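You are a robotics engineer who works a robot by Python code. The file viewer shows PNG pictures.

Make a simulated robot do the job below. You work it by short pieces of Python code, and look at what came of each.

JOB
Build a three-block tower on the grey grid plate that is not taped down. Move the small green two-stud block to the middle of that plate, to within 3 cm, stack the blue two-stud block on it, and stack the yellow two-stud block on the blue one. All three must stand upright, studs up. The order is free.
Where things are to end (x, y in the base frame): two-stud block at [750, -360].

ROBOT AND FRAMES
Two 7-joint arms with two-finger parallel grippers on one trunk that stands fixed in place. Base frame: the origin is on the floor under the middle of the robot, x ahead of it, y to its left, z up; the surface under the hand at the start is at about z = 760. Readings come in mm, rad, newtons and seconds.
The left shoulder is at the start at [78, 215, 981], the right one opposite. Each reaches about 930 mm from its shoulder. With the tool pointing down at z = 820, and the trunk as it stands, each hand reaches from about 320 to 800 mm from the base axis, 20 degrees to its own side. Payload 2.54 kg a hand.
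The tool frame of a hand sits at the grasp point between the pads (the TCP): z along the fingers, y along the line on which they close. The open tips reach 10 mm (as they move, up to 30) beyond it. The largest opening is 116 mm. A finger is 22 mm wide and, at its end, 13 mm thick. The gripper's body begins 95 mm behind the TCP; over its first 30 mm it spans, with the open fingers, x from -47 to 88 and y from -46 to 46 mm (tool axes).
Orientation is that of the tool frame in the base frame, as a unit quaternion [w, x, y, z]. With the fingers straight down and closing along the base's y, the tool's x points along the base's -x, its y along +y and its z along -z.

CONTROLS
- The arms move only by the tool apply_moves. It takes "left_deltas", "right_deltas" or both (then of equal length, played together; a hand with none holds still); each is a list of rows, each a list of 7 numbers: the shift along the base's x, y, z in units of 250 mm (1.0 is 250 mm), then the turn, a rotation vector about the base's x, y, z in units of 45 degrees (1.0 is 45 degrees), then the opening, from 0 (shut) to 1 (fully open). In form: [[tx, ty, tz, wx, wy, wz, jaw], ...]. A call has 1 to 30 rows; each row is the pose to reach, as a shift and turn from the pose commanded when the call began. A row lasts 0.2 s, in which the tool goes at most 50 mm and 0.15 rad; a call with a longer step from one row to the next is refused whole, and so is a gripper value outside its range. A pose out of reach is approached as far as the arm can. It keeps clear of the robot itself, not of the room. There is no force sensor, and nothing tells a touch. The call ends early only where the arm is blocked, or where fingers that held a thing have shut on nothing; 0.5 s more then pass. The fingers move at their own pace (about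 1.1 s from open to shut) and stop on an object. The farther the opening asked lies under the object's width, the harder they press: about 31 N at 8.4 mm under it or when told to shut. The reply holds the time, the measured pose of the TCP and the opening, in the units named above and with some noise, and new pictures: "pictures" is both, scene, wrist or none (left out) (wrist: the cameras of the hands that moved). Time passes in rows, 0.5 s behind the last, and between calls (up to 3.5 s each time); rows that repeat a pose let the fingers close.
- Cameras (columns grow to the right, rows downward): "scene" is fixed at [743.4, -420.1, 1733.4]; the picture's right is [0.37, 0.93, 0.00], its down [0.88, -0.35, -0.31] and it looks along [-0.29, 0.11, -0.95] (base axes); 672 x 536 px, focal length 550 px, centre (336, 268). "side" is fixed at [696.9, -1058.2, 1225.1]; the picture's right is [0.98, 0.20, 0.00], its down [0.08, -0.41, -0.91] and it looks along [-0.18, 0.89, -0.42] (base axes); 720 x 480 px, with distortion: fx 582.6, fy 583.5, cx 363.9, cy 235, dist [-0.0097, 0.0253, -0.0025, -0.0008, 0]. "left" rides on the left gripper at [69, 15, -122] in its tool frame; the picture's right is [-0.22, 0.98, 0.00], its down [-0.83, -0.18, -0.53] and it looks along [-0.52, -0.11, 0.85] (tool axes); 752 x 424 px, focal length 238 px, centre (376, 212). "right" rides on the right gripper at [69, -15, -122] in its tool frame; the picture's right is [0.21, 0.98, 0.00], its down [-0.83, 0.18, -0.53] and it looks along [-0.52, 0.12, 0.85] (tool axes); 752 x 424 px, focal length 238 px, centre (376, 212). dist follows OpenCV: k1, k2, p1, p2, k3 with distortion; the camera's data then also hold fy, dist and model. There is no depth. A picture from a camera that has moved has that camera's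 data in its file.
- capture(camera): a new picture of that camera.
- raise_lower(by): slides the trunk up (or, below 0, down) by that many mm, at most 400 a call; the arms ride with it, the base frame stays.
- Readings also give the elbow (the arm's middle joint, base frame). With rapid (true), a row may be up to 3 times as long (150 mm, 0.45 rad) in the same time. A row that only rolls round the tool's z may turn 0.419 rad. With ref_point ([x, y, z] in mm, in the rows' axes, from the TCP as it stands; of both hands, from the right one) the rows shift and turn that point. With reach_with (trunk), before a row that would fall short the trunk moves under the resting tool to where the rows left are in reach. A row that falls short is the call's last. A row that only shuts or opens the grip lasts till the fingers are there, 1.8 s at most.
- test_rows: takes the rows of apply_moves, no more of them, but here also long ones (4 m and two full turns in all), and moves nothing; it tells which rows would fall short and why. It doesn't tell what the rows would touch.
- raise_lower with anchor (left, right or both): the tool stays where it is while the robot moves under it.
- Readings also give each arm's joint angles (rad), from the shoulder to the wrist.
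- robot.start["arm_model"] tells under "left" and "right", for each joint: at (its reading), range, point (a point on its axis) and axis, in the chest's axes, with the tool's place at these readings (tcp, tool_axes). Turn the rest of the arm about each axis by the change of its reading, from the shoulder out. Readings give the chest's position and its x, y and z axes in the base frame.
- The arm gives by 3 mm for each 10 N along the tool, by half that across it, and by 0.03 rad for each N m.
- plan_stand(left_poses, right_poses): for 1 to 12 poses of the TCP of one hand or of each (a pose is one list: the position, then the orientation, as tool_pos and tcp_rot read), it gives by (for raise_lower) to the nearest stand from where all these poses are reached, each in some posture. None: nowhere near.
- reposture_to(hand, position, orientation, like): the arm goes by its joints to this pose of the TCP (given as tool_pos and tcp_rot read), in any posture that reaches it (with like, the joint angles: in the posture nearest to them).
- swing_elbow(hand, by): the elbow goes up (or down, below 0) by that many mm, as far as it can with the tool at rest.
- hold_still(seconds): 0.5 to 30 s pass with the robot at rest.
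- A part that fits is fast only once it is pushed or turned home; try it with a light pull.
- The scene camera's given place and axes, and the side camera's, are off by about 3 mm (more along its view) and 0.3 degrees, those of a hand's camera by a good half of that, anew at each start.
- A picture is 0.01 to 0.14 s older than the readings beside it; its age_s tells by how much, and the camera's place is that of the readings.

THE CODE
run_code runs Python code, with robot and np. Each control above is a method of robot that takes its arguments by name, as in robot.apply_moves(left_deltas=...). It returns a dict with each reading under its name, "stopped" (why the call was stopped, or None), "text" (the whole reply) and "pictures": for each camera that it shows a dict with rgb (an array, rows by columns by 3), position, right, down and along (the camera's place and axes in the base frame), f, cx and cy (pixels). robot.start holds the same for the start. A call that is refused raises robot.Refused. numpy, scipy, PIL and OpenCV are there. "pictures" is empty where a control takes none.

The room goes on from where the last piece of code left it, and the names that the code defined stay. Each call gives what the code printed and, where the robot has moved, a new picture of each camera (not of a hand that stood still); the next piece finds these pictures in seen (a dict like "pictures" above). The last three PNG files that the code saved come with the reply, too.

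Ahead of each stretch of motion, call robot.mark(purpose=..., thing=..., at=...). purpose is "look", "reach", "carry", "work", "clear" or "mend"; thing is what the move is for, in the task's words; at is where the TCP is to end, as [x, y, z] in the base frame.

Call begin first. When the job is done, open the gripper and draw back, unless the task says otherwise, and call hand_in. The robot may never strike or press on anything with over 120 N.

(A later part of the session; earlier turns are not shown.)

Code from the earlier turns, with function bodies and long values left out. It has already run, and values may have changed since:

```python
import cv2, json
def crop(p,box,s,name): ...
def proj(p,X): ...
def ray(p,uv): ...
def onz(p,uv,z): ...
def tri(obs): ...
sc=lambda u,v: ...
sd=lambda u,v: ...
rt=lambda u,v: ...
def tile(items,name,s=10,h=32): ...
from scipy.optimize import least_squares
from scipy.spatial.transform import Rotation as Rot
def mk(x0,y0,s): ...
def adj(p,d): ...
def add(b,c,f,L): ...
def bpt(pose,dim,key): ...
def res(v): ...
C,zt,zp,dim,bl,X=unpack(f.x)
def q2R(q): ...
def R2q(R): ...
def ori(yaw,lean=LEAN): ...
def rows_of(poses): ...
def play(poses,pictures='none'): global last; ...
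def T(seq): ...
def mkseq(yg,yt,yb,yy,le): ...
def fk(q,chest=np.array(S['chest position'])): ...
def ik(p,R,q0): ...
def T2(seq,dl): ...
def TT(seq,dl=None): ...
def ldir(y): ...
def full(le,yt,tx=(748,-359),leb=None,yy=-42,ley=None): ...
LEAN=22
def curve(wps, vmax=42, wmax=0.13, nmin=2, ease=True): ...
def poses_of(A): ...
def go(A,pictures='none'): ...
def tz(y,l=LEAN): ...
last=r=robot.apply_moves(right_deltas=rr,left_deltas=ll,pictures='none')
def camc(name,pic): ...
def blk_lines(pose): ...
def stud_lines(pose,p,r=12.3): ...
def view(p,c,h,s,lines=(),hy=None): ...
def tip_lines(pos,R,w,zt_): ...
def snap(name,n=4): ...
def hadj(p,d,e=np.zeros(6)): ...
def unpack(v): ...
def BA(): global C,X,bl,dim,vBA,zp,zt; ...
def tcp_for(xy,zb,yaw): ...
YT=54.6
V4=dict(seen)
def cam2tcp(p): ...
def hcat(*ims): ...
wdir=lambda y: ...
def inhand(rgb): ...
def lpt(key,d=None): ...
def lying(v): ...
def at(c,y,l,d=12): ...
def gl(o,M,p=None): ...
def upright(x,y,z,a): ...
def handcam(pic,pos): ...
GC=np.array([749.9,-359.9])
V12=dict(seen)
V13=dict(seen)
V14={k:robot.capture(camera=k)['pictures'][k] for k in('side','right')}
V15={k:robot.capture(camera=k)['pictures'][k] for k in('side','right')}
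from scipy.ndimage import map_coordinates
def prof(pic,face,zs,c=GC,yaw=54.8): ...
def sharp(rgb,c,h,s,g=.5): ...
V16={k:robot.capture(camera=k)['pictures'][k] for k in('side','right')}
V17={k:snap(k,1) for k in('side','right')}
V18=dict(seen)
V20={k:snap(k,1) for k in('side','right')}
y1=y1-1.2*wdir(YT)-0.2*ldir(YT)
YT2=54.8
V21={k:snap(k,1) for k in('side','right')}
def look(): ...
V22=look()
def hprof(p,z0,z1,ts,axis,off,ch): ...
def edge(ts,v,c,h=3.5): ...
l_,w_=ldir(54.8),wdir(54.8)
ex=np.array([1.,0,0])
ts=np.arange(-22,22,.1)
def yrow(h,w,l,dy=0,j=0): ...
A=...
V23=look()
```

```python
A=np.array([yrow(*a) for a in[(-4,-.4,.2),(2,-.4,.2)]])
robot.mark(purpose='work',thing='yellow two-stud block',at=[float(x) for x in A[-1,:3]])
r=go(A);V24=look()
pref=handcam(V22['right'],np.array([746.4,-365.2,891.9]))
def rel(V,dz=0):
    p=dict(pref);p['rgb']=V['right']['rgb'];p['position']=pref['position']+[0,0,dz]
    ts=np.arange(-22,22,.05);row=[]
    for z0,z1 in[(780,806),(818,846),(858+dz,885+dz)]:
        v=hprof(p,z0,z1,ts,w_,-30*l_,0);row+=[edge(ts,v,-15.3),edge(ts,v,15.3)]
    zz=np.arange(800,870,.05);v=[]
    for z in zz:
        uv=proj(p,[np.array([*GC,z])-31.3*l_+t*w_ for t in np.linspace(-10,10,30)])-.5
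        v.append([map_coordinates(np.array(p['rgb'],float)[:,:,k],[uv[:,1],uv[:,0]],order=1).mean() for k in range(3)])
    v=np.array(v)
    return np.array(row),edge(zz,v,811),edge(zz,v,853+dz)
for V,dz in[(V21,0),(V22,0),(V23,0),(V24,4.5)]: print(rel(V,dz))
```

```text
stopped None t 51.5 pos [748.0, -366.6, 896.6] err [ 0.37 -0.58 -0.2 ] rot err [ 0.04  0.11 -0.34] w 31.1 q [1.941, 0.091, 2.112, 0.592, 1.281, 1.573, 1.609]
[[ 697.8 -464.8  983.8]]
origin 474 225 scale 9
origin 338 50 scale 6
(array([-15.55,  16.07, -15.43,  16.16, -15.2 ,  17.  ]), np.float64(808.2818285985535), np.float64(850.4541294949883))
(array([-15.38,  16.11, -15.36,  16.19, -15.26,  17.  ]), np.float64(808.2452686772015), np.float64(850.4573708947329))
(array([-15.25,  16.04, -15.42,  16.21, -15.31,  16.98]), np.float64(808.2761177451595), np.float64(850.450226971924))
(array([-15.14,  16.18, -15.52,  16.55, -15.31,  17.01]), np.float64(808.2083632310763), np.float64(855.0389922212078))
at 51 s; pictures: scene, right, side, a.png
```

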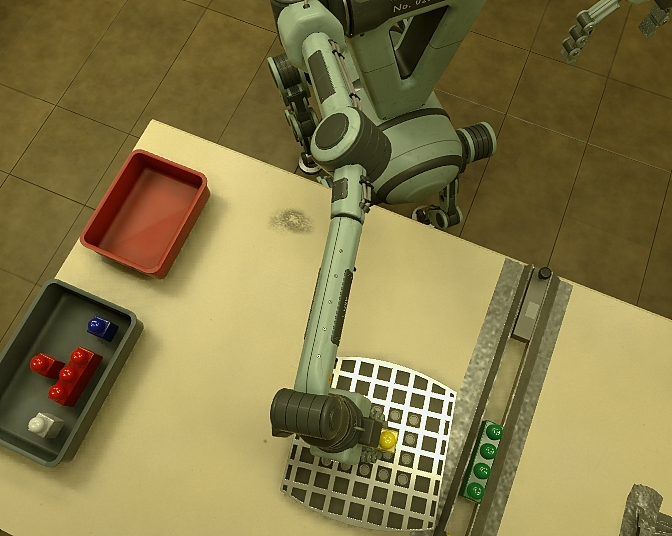

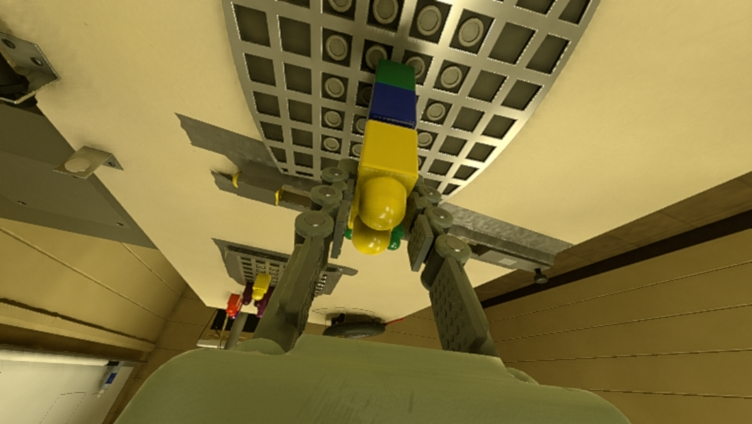

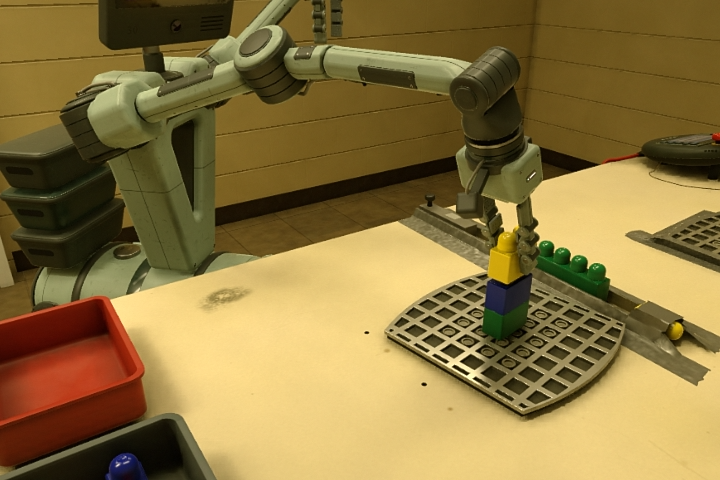

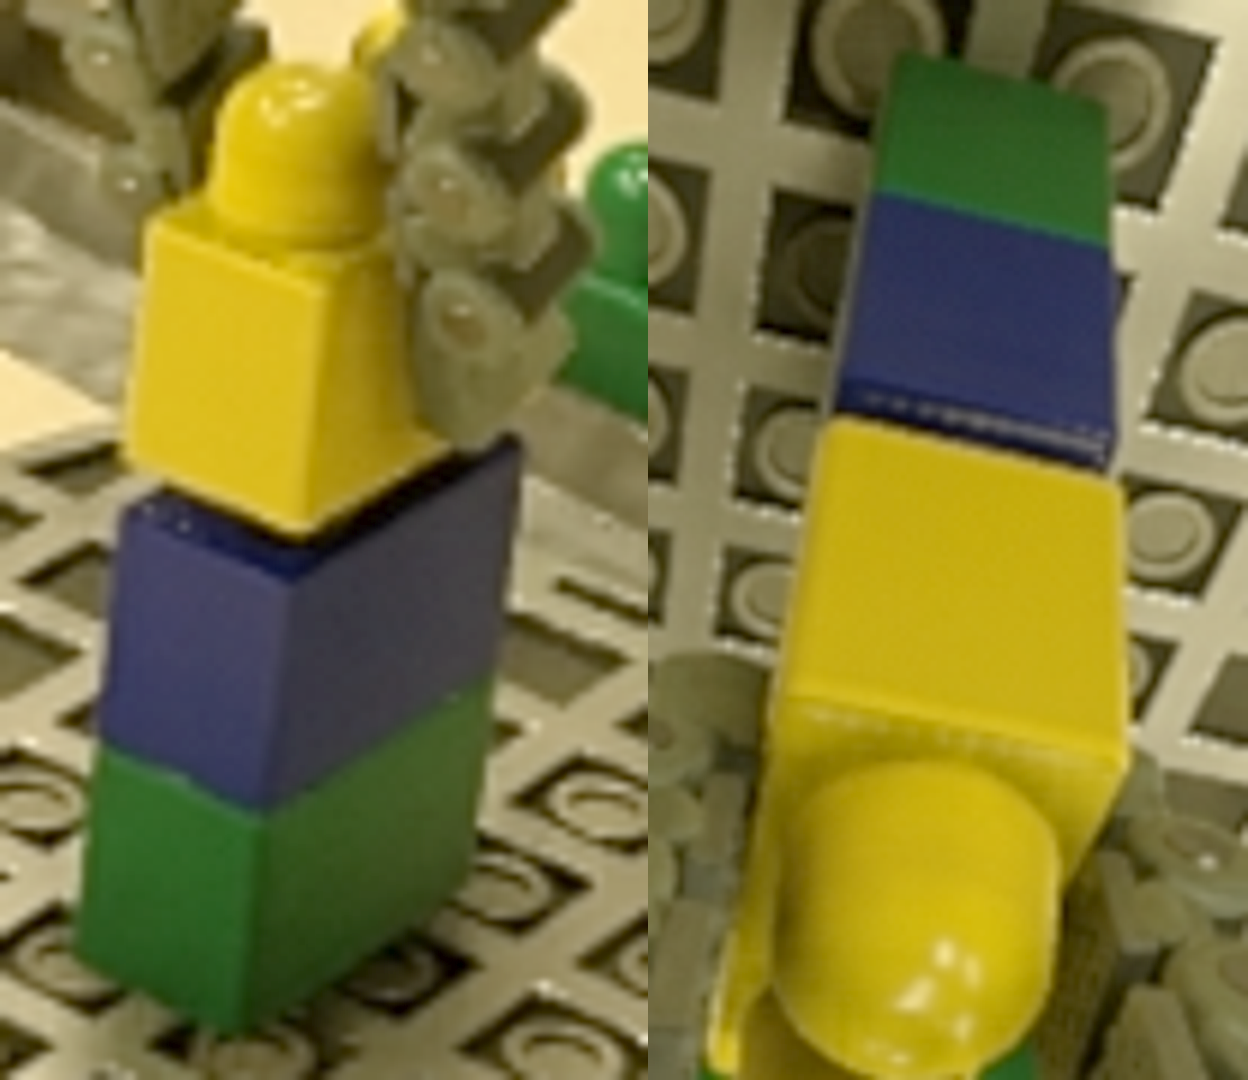

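```python
def rect(p,res=.5,h=110):
    g=np.arange(-h,h,res);a,b=np.meshgrid(g,g)
    Q=np.array([752.5,-360,zp])+a.reshape(-1,1)*l_+b.reshape(-1,1)*w_
    uv=(proj(p,Q)-.5).astype(np.float32)
    rgb=np.array(p['rgb'],np.float32)
    im=cv2.remap(rgb,uv[:,0].reshape(a.shape),uv[:,1].reshape(a.shape),cv2.INTER_CUBIC)
    gr=np.log(np.clip(im.mean(2),3,255));gr=gr-cv2.GaussianBlur(gr,(0,0),8);gr/=np.sqrt(cv2.GaussianBlur(gr*gr,(0,0),8))+.05
    return np.clip(128+60*gr,0,255).astype(np.uint8),im,Q.reshape(a.shape+(3,))
def locate(pa,pb):
    for it in range(2):
        A_,ia,Q=rect(pa);B_,ib,_=rect(pb)
        c=cv2.goodFeaturesToTrack(A_,400,.08,10);d,s,e=cv2.calcOpticalFlowPyrLK(A_,B_,c,None,winSize=(25,25),maxLevel=1)
        f=lambda c:np.array([752.5,-360,zp])+(c[:,0,:1]*.5-110)*l_+(c[:,0,1:]*.5-110)*w_
        Xa,Xb=f(c),f(d);ua,ub=proj(pa,Xa),proj(pb,Xb)
        okf=lambda u:(u[:,1]>15)&(u[:,1]<150)&~((abs(u[:,0]-388)<48)&(u[:,1]>45))
        m=(s[:,0]>0)&(e[:,0]<14)&okf(ua)&okf(ub)
        fit=least_squares(lambda v:(proj(adj(pb,v),Xa[m])-ub[m]).ravel(),np.zeros(6),loss='cauchy',f_scale=.2,x_scale='jac')
        pb=adj(pb,fit.x)
    return pb,m.sum(),np.median(abs(fit.fun))
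def MM(p): return np.stack([p['right'],p['down'],p['along']],1)
Bm=np.stack([l_,w_,[0,0,1]])
def report(pa,P0,items):
  for nm,V,ps in items:
    pb,n,e=locate(pa,handcam(V['right'],np.array(ps)));Rr=MM(pb)@np.linalg.inv(MM(pa))
    print(nm,n,round(e,2),'block base shift l,w,z',Bm@(pb['position']+Rr@(P0-pa['position'])-P0),'turn',Bm@np.degrees(Rot.from_matrix(Rr).as_rotvec()))
report(pref,np.array([*GC,zp+81.5]),[('over',V20,[746.7,-364.1,923.3]),('on',V21,[746.3,-365.4,892.0]),('wig',V23,[746.6,-365,892.]),('pull',V24,[748,-366.6,896.6])])
report(handcam(V14['right'],np.array([746.2,-358.4,850.5])),np.array([*GC,zp+42]),[('b over',V12,[746.5,-356.9,877.3]),('b on',V13,[746.4,-358.6,850.6]),('b pull',V15,[746.9,-358.9,856.7]),('b press2',V16,[747.7,-359.5,851.5]),('b pull2',V17,[747.6,-359.9,854.6])])
ts=np.arange(-6,6,.2)
for nm,V in[('over',V20),('on',V21),('more',V22),('wig',V23),('pull',V24)]:
    p=camc('side',V['side']);print(nm,*np.array([[edge(ts,hprof(p,z0,z1,ts,ex,a*30.5*l_+b*14.7*w_,0),0) for a,b in[(-1,1),(-1,-1),(1,-1)]] for z0,z1 in[(780,806),(822,846),(897,920) if nm=='over' else(865,888)]]))
```

```text
over 68 0.08 block base shift l,w,z [ 0.74  1.12 31.81] turn [ 0.54  0.15 -0.07]
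on 79 0.04 block base shift l,w,z [0.03 0.2  0.14] turn [-0.08  0.14 -0.04]
wig 77 0.05 block base shift l,w,z [ 0.48 -0.24  0.12] turn [0.21 0.01 0.03]
pull 77 0.05 block base shift l,w,z [ 0.52 -0.89  4.46] turn [ 0.4   0.14 -0.06]
b over 72 0.06 block base shift l,w,z [ 1.44  1.15 25.38] turn [ 0.7  -0.01 -0.11]
b on 76 0.04 block base shift l,w,z [-0.05 -0.05  0.17] turn [ 0.31 -0.01 -0.02]
b pull 75 0.05 block base shift l,w,z [ 0.13 -0.1   4.67] turn [ 0.67 -0.08 -0.07]
b press2 74 0.04 block base shift l,w,z [ 0.24 -0.6   0.1 ] turn [-0.14 -0.03 -0.06]
b pull2 76 0.06 block base shift l,w,z [ 0.39 -0.31  3.14] turn [ 0.74 -0.12 -0.08]
over [ 0.23 -0.04  1.12] [0.29 0.14 0.82] [-1.14 -0.82  2.38]
on [-0.23 -0.2   0.57] [-0.08 -0.42  0.35] [-0.57 -0.5   2.53]
more [-0.06 -0.26  0.6 ] [-0.01 -0.26  0.47] [-0.42 -0.28  2.91]
wig [ 0.22 -0.06  1.11] [0.41 0.22 0.91] [0.27 0.41 2.77]
pull [0.47 0.15 1.39] [0.77 0.44 1.2 ] [ 0.81  1.   -1.53]
at 51 s; pictures: none, as the robot has not moved
```

```python
A=np.array([yrow(h,-.15,.2) for h in(14,27,27,17,8,2,-2,-5,-8,-11,-13)])
robot.mark(purpose='work',thing='yellow two-stud block',at=[float(x) for x in y1-[0,0,5]])
r=go(A);V25=look()
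```

```text
stopped None t 53.9 pos [747.6, -366.0, 892.1] err [-0.85 -1.59 10.3 ] rot err [-0.28 -0.59 -0.23] w 31.1 q [1.939, 0.073, 2.107, 0.632, 1.295, 1.552, 1.581]
[[ 695.6 -464.8  980.5]]
origin 474 225 scale 9
origin 338 50 scale 6
at 54 s; pictures: scene, right, side, a.png
```

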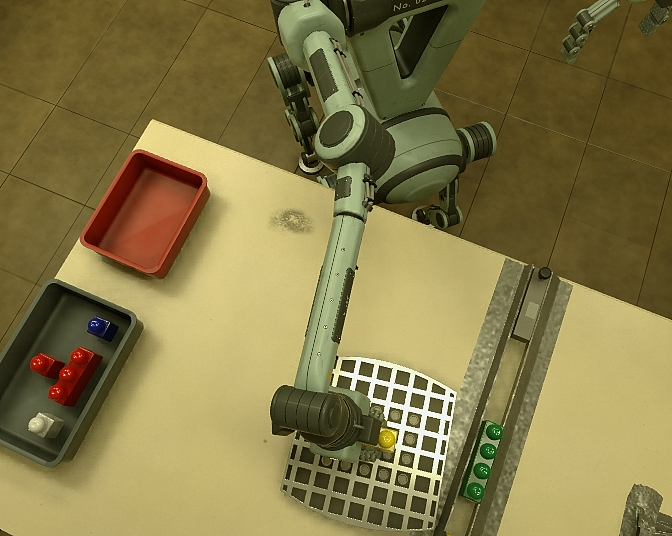

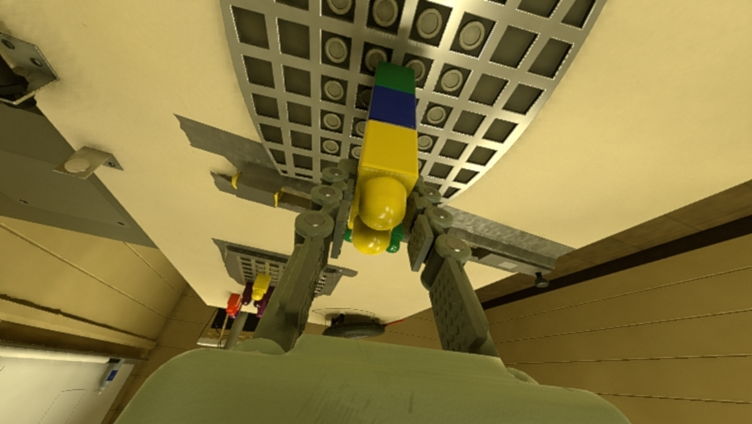

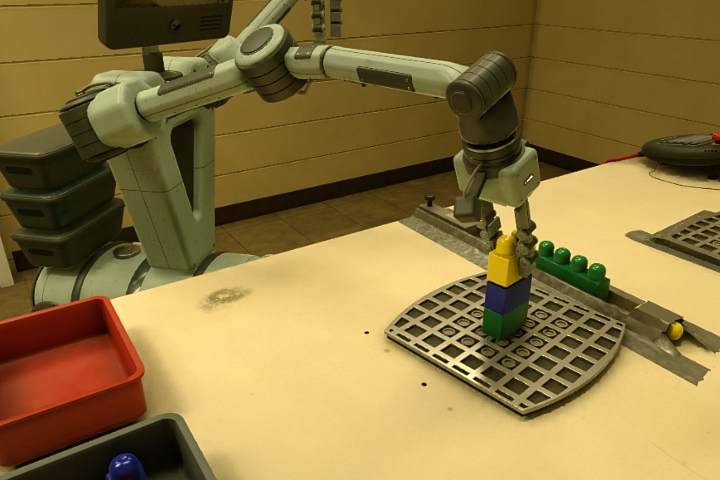

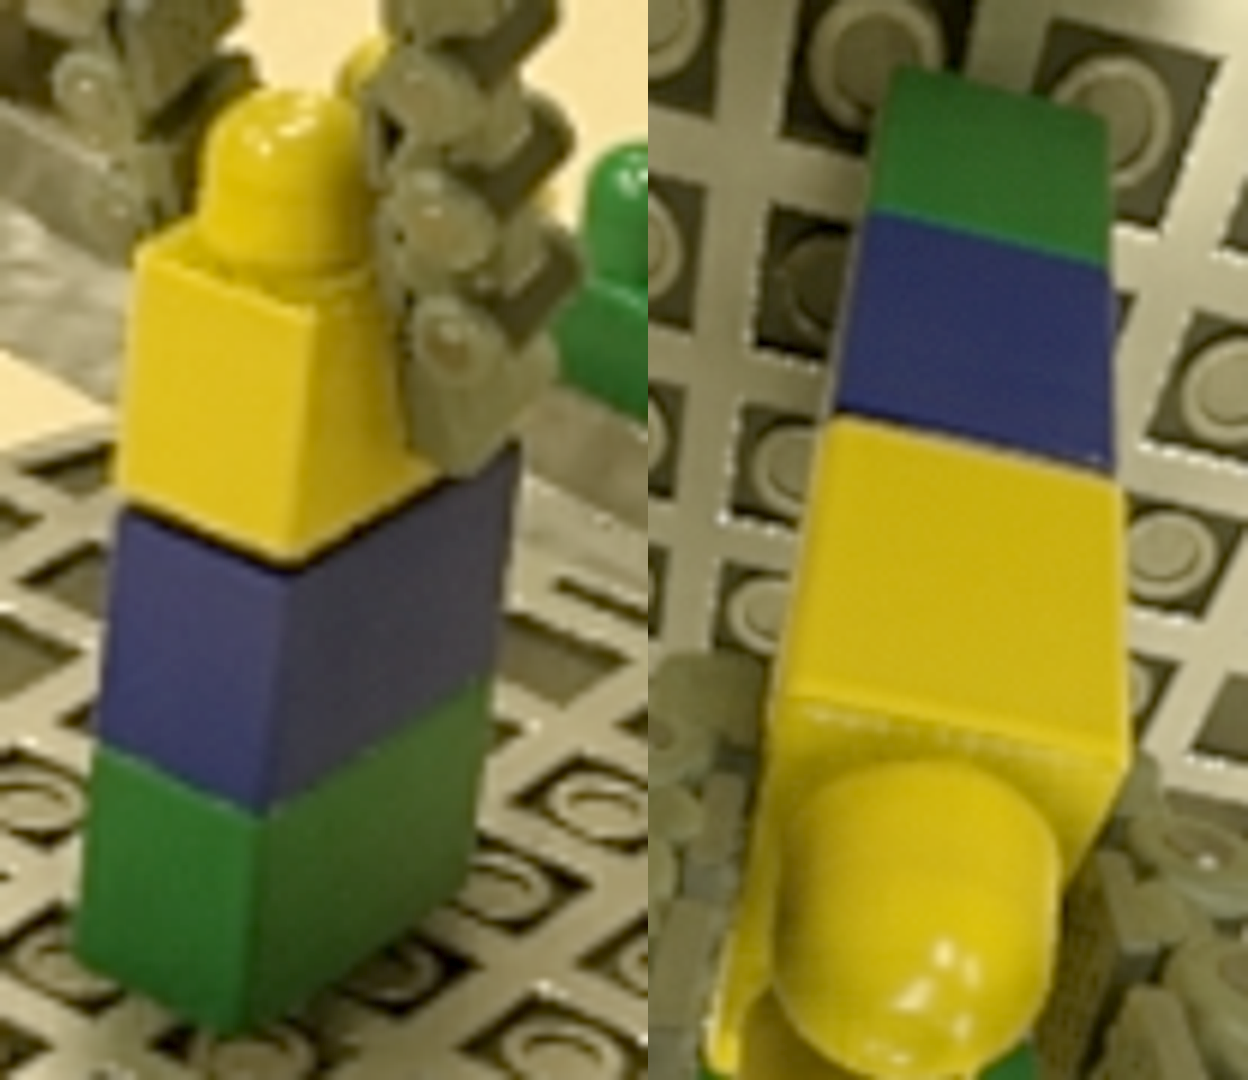

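```python
print(rel(V25))
A=np.array([yrow(h,-.15,.2) for h in(-4,2)])
robot.mark(purpose='work',thing='yellow two-stud block',at=[float(x) for x in A[-1,:3]])
r=go(A);V26=look();q=rel(V26,4.5);print(q)
if q[1]<810:
    print('freed; press again')
    A=np.array([yrow(h,-.15,.2) for h in(-.5,-2,-3,-4,-6,-9,-12)])
    robot.mark(purpose='work',thing='yellow two-stud block',at=[float(x) for x in y1-[0,0,5]])
    r=go(A);V27=look()
```

```text
(array([-15.66,  16.13, -15.44,  16.16, -15.3 ,  17.  ]), np.float64(808.2589043403322), np.float64(850.4668839865474))
stopped None t 54.8 pos [745.7, -367.0, 897.2] err [-1.72 -1.13  0.4 ] rot err [ 0.03  0.08 -0.19] w 31.1 q [1.939, 0.087, 2.103, 0.599, 1.292, 1.574, 1.604]
[[ 696.2 -466.4  984.6]]
origin 474 225 scale 9
origin 338 50 scale 6
(array([-16.07,  15.49, -15.81,  15.97, -15.27,  17.01]), np.float64(809.0919733119225), np.float64(855.0780670511201))
freed; press again
stopped None t 56.4 pos [746.8, -365.9, 892.5] err [-1.56 -1.35  9.7 ] rot err [-0.09 -0.24 -0.15] w 31.1 q [1.934, 0.08, 2.103, 0.616, 1.299, 1.56, 1.588]
[[ 695.8 -466.4  980.1]]
origin 474 225 scale 9
origin 338 50 scale 6
at 56 s; pictures: scene, side, a.png
```

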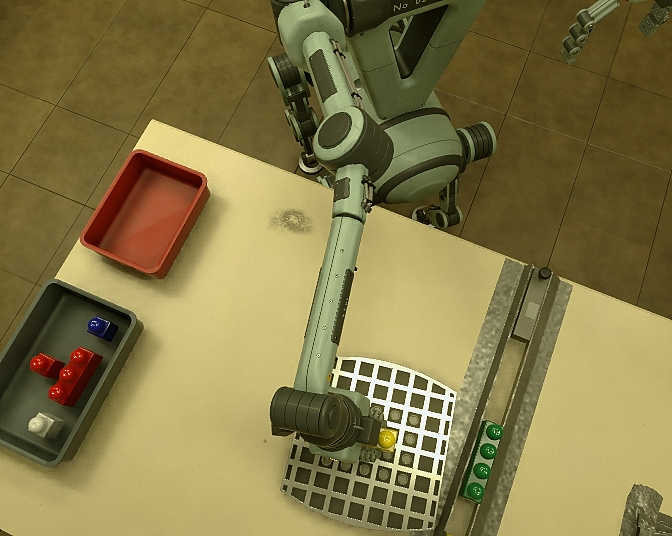

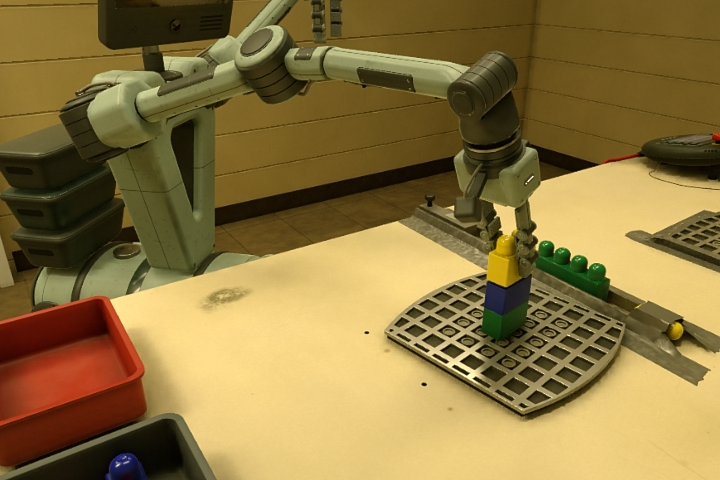

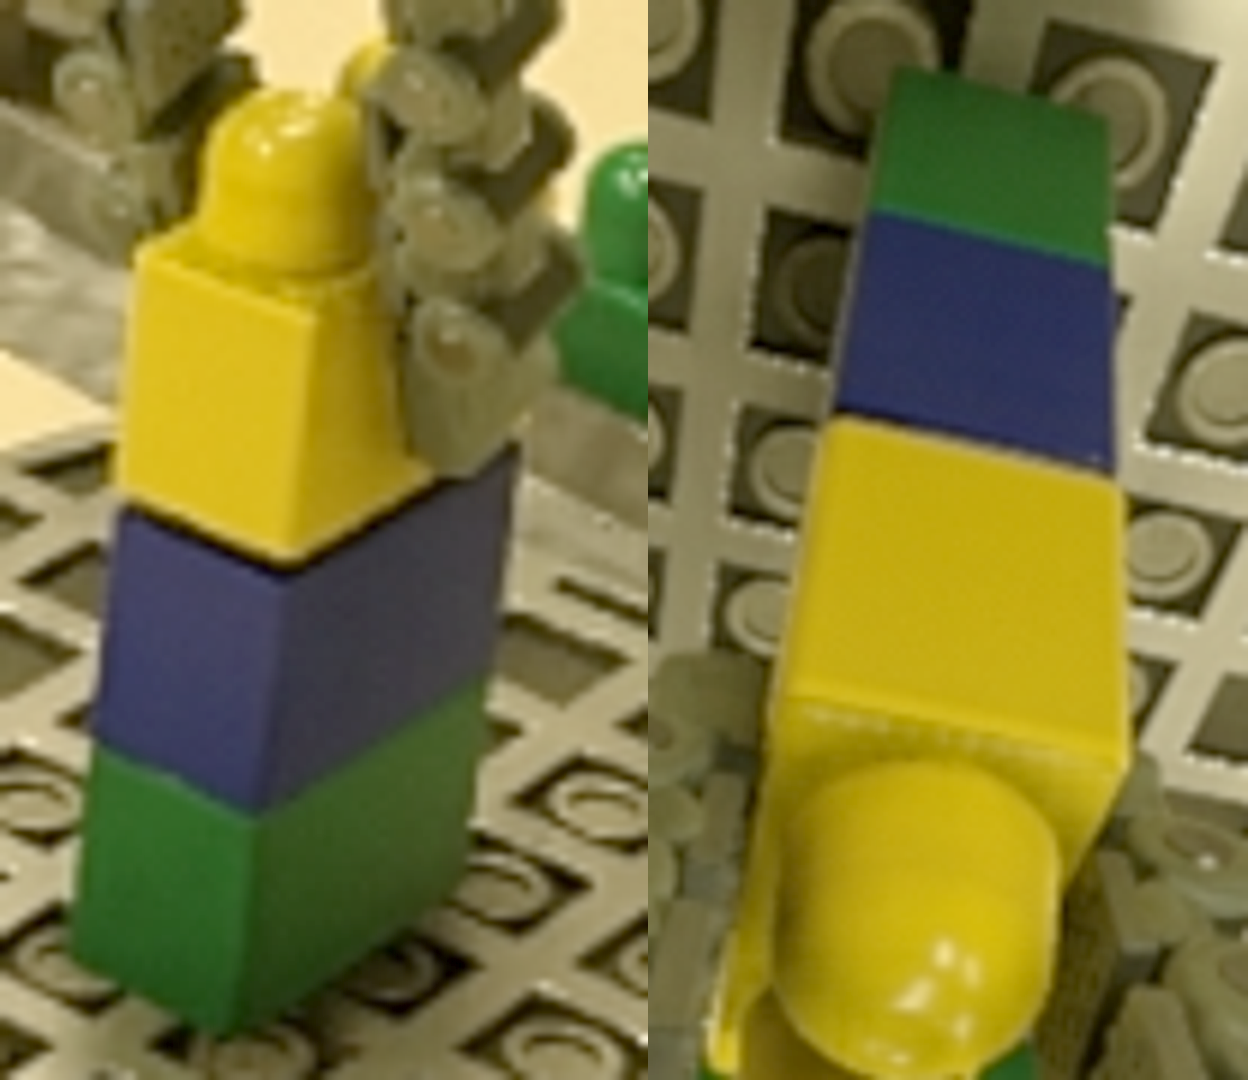

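```python
print(last['chest position'],last['chest axes'],fk(np.array(last['right_joint angles']),np.array(last['chest position']))[0])
def ypose(h,j=0):
    ov=max(0,-h-2.5)
    return (y1+[0,0,h]+(.17*ov+.2)*l_+(-.15-.06*ov)*w_,Rot.from_rotvec(l_*np.radians(.04*ov))*ori(YT2,LEAN),j)
robot.mark(purpose='work',thing='yellow two-stud block',at=[float(x) for x in y1-[0,0,5]])
r=play([ypose(h) for h in(-15,-18,-21)]);V28=look();print(rel(V28),r['chest position'])
```

```text
[46.0, 1.7, 982.4] [[1.0, 0.0, 0.0022], [0.0, 1.0, -0.0008], [-0.0022, 0.0008, 1.0]] [ 746.59 -364.51  891.23]
stopped None t 57.1 pos [747.5, -366.7, 891.9] err [-2.64 -2.76 18.1 ] rot err [-0.42 -0.54 -0.09] w 31.1 q [1.922, 0.094, 2.103, 0.579, 1.299, 1.571, 1.609]
[[ 697.  -464.9  980.4]]
origin 474 225 scale 9
origin 338 50 scale 6
(array([-15.57,  16.18, -15.36,  16.38, -15.21,  17.01]), np.float64(808.188448956536), np.float64(850.5041353679459)) [45.3, 2.2, 982.9]
at 57 s; pictures: scene, side, a.png
```

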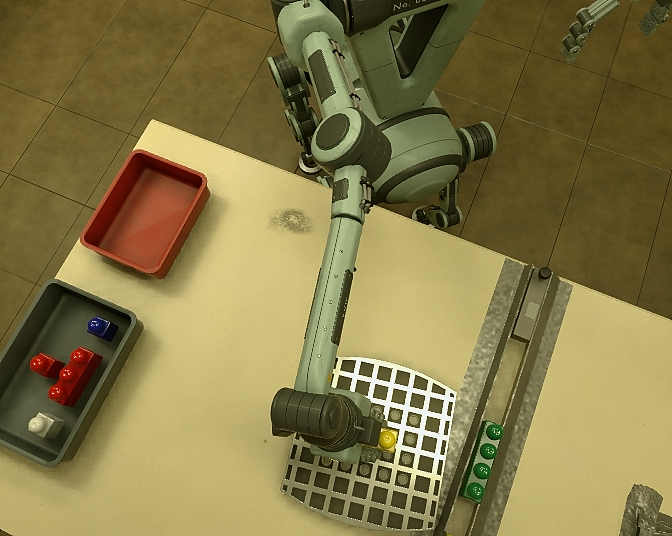

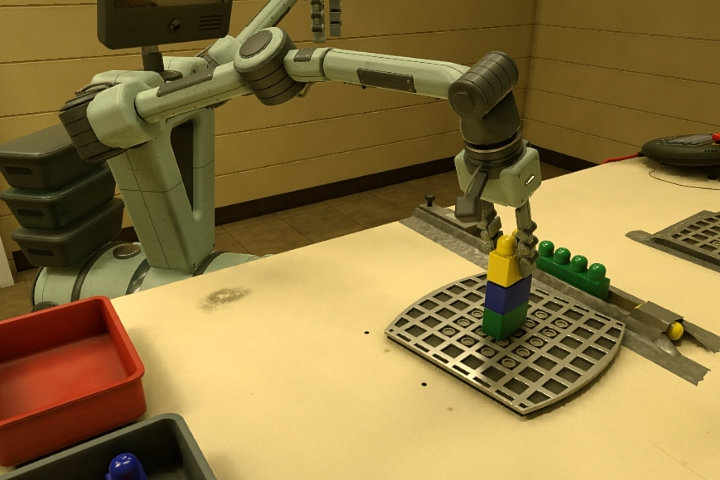

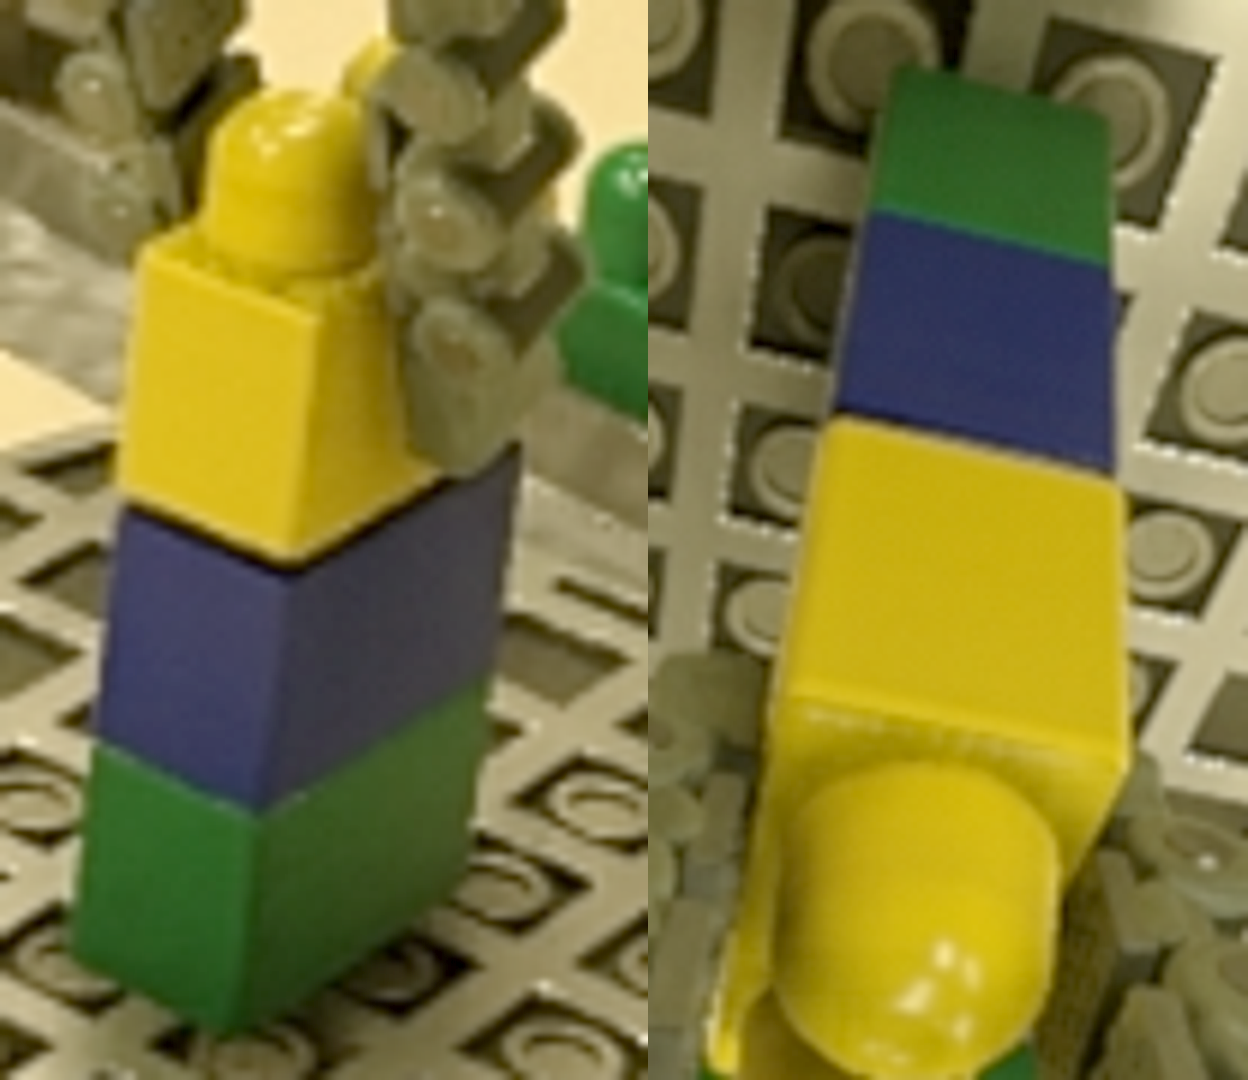

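```python
r=play([ypose(h) for h in(-24,-26.5)]);V29=look();print(rel(V29),r['chest position'],r['chest axes'])
```

```text
stopped None t 57.7 pos [748.4, -365.6, 891.2] err [-2.55 -2.23 22.9 ] rot err [-0.24 -1.35 -0.01] w 31.1 q [1.922, 0.093, 2.105, 0.59, 1.306, 1.562, 1.6]
[[ 696.2 -465.3  978.1]]
origin 474 225 scale 9
origin 338 50 scale 6
(array([-15.08,  16.87, -15.08,  16.65, -15.32,  17.05]), np.float64(807.9870771091903), np.float64(850.9495434558604)) [44.1, 1.1, 982.5] [[1.0, 0.0, 0.0047], [0.0, 1.0, -0.0016], [-0.0047, 0.0016, 1.0]]
at 58 s; pictures: scene, side, a.png
```

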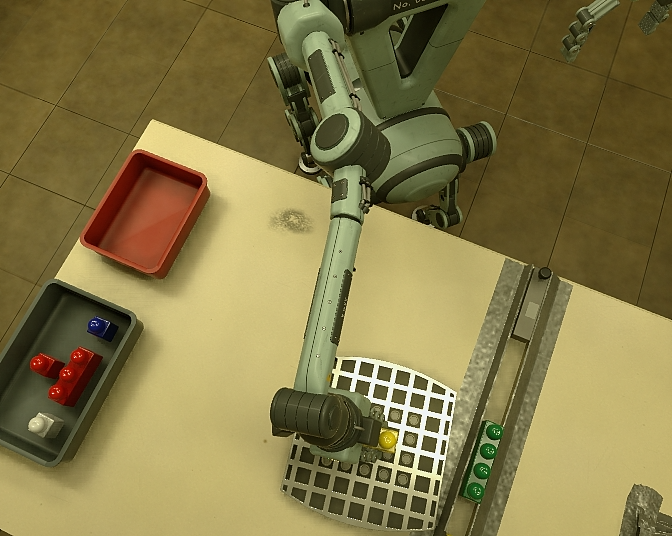

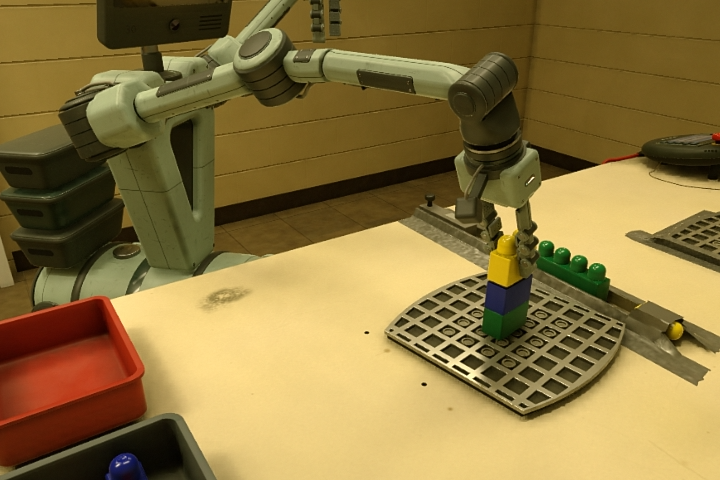

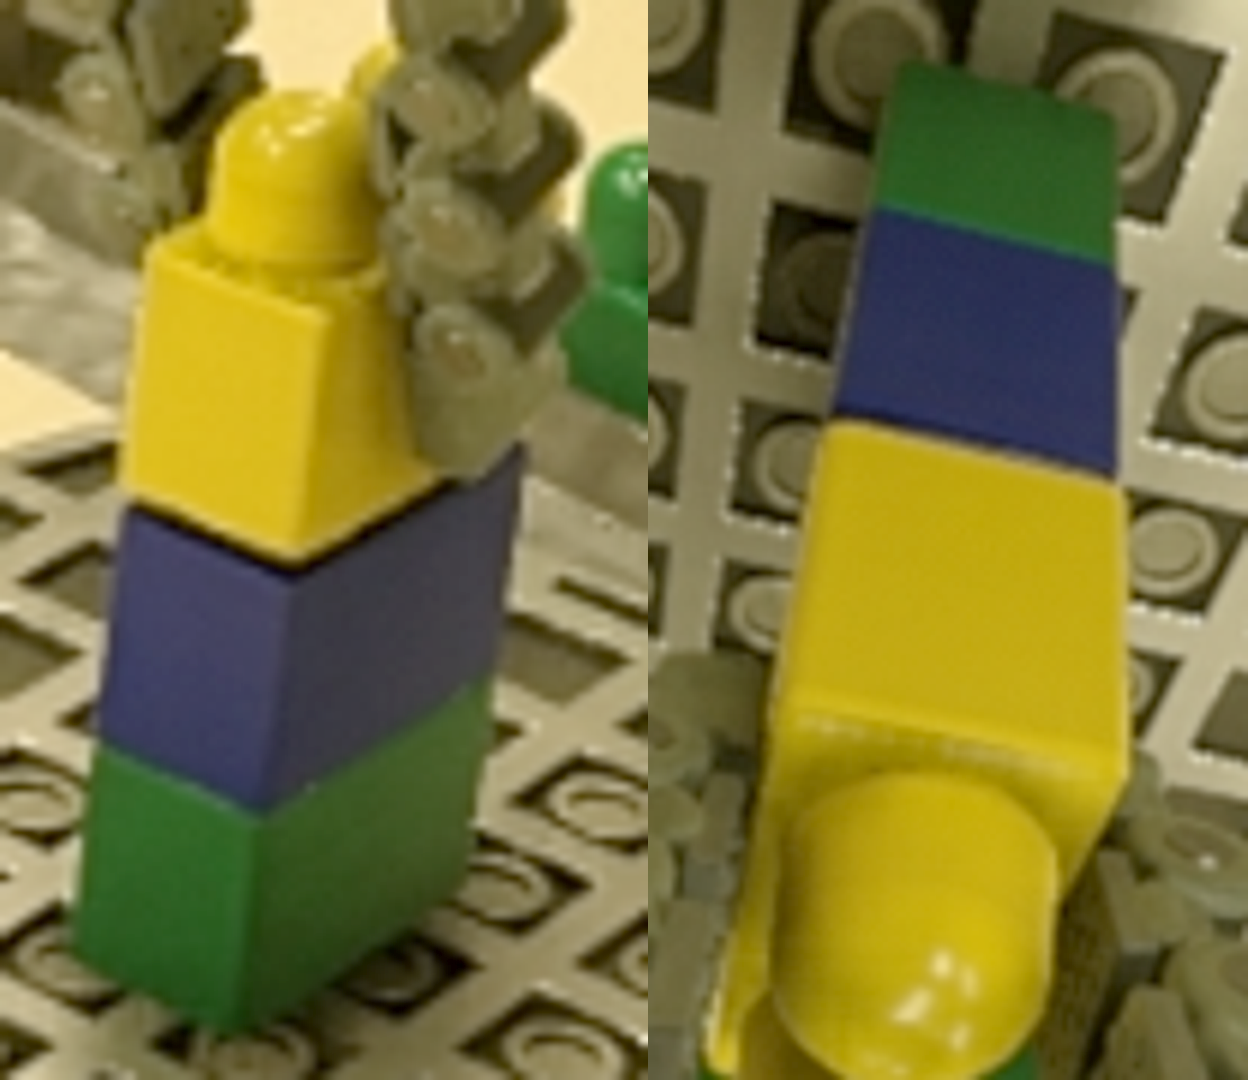

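```python
def tp(z,j,ov=0): return (np.array([*GC,z-ov])+(-4.6+.17*ov)*l_+(-.9-.05*ov)*w_,ori(YT2,LEAN),j)
P1=[ypose(-14),ypose(-6),ypose(-3.5),ypose(-3.5,.38)]
P2=[tp(912,.38),tp(938,.36),tp(952,.3),tp(952,0)]
t=TT(P1+P2+[tp(942,0,12)]);print(t);assert 'every row' in t
robot.mark(purpose='work',thing='yellow two-stud block',at=[float(x) for x in tp(940,0)[0]])
r=play(P1+P2)
V30={k:snap(k,1) for k in('side','right')};pos=np.array(r['right_tool_pos']);R=q2R(r['right_tcp_rot'])
Yq=upright(*GC,zp+81.4,54.8);tl=tip_lines(pos,R,0,30)
p=camc('side',V30['side']);a=view(p,(510,272),36,9,gl(*Yq,p)+tl,hy=68)
p=handcam(V30['right'],pos);hcat(a,view(p,(388,125),50,6,gl(*Yq,p)+tl,hy=100)).save('a.png')
```

```text
every row is in reach
stopped None t 60.6 pos [748.4, -364.9, 952.5] err [ 0.42 -0.72  0.5 ] rot err [ 0.06 -0.03 -0.1 ] w 0.0 q [1.97, 0.154, 2.075, 0.412, 1.292, 1.674, 1.724]
[[ 696.4 -463.8 1040.5]]
origin 474 204 scale 9
origin 338 25 scale 6
at 61 s; pictures: scene, right, left, side, a.png
```

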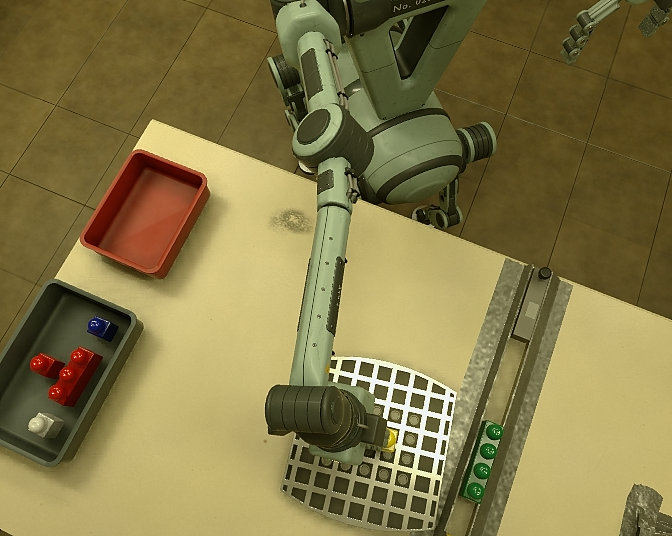

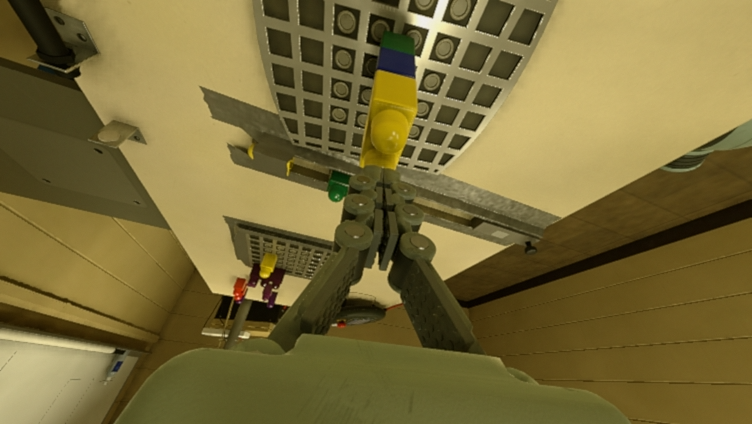

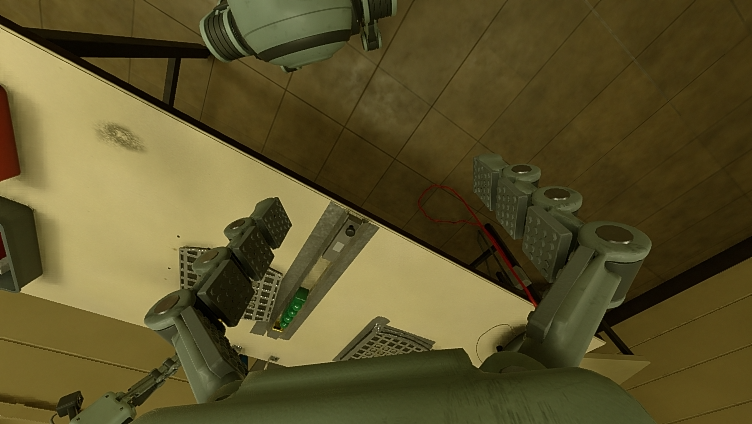

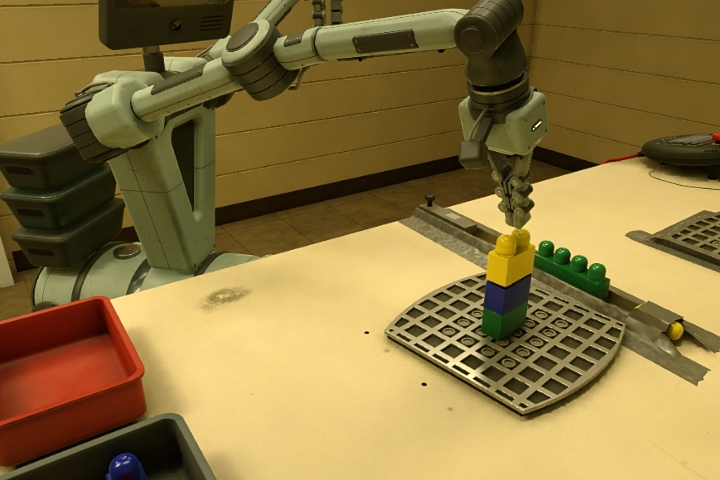

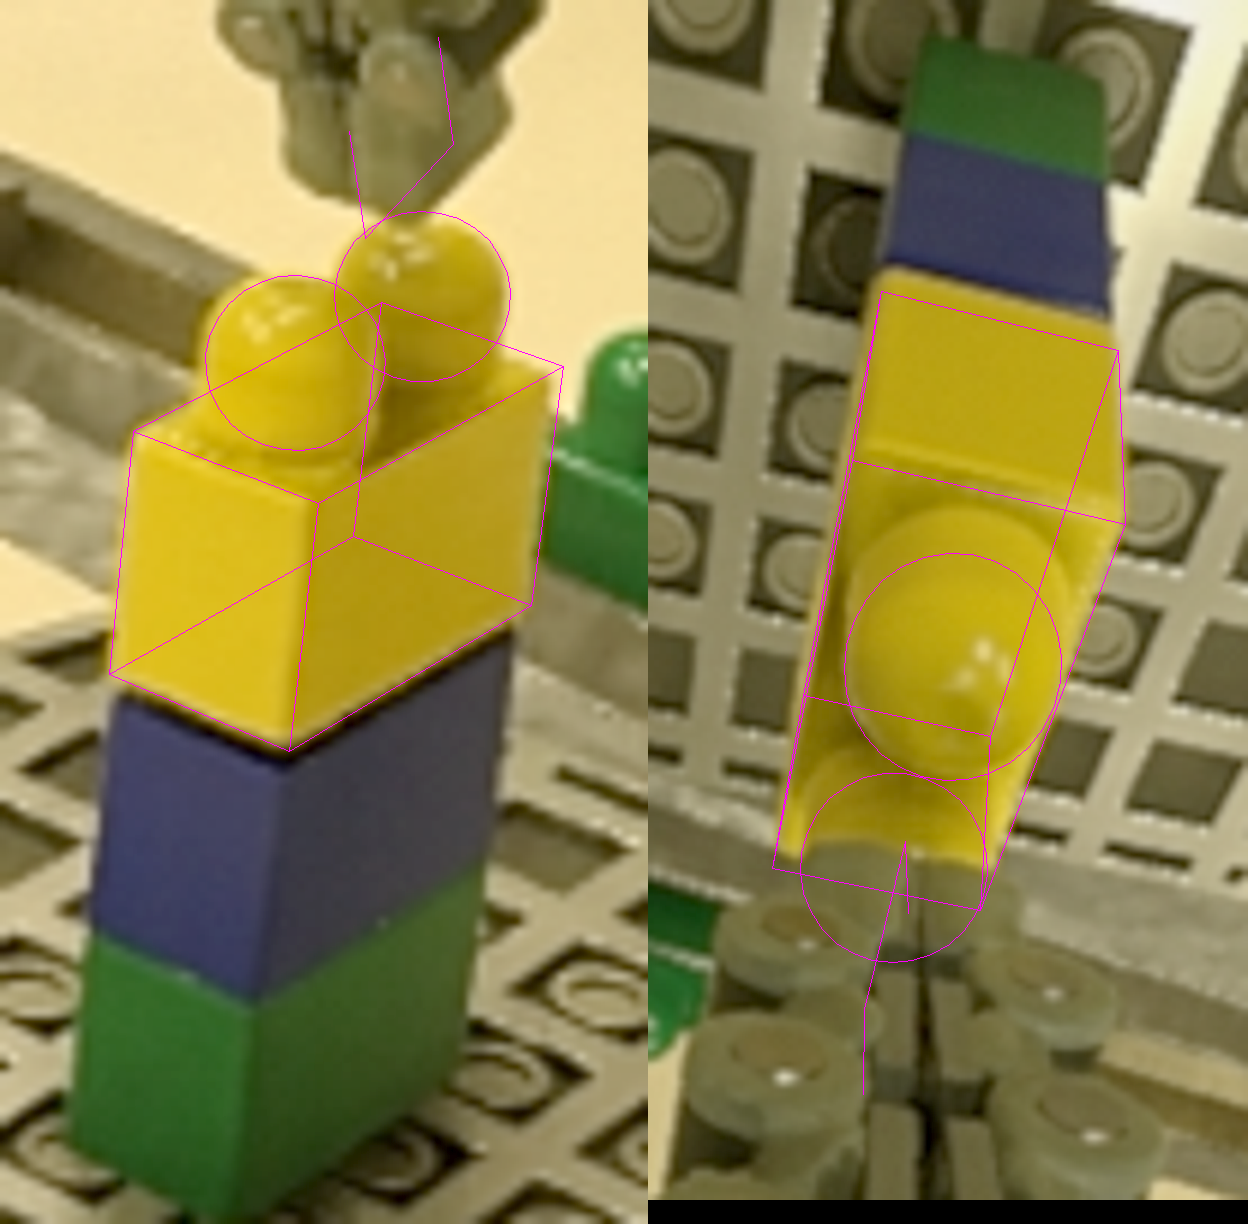

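```python
def tp(z,j,ov=0): return (np.array([*GC,z-ov])+(-5.6+.17*ov)*l_+(-.4-.05*ov)*w_,ori(YT2,LEAN),j)
robot.mark(purpose='work',thing='yellow two-stud block',at=[float(x) for x in tp(938,0)[0]])
r=play([tp(946,0),tp(941,0),tp(941,0,4),tp(941,0,8),tp(941,0,11)]);print(r['chest axes'])
def look():
    V={k:snap(k,1) for k in('side','right')}
    p=camc('side',V['side']);hcat(view(p,(510,278),36,9,hy=65),view(V['right'],(388,125),50,6,hy=98)).save('a.png');return V
V31=look()
```

```text
stopped None t 61.8 pos [748.4, -363.2, 936.4] err [-0.13  0.3   6.4 ] rot err [ 0.28 -0.45 -0.09] w 0.0 q [1.965, 0.119, 2.077, 0.497, 1.302, 1.637, 1.672]
[[1.0, 0.0, 0.0014], [0.0, 1.0, -0.0005], [-0.0014, 0.0005, 1.0]]
[[ 695.  -463.6 1023.4]]
origin 474 213 scale 9
origin 338 27 scale 6
at 62 s; pictures: scene, right, side, a.png
```

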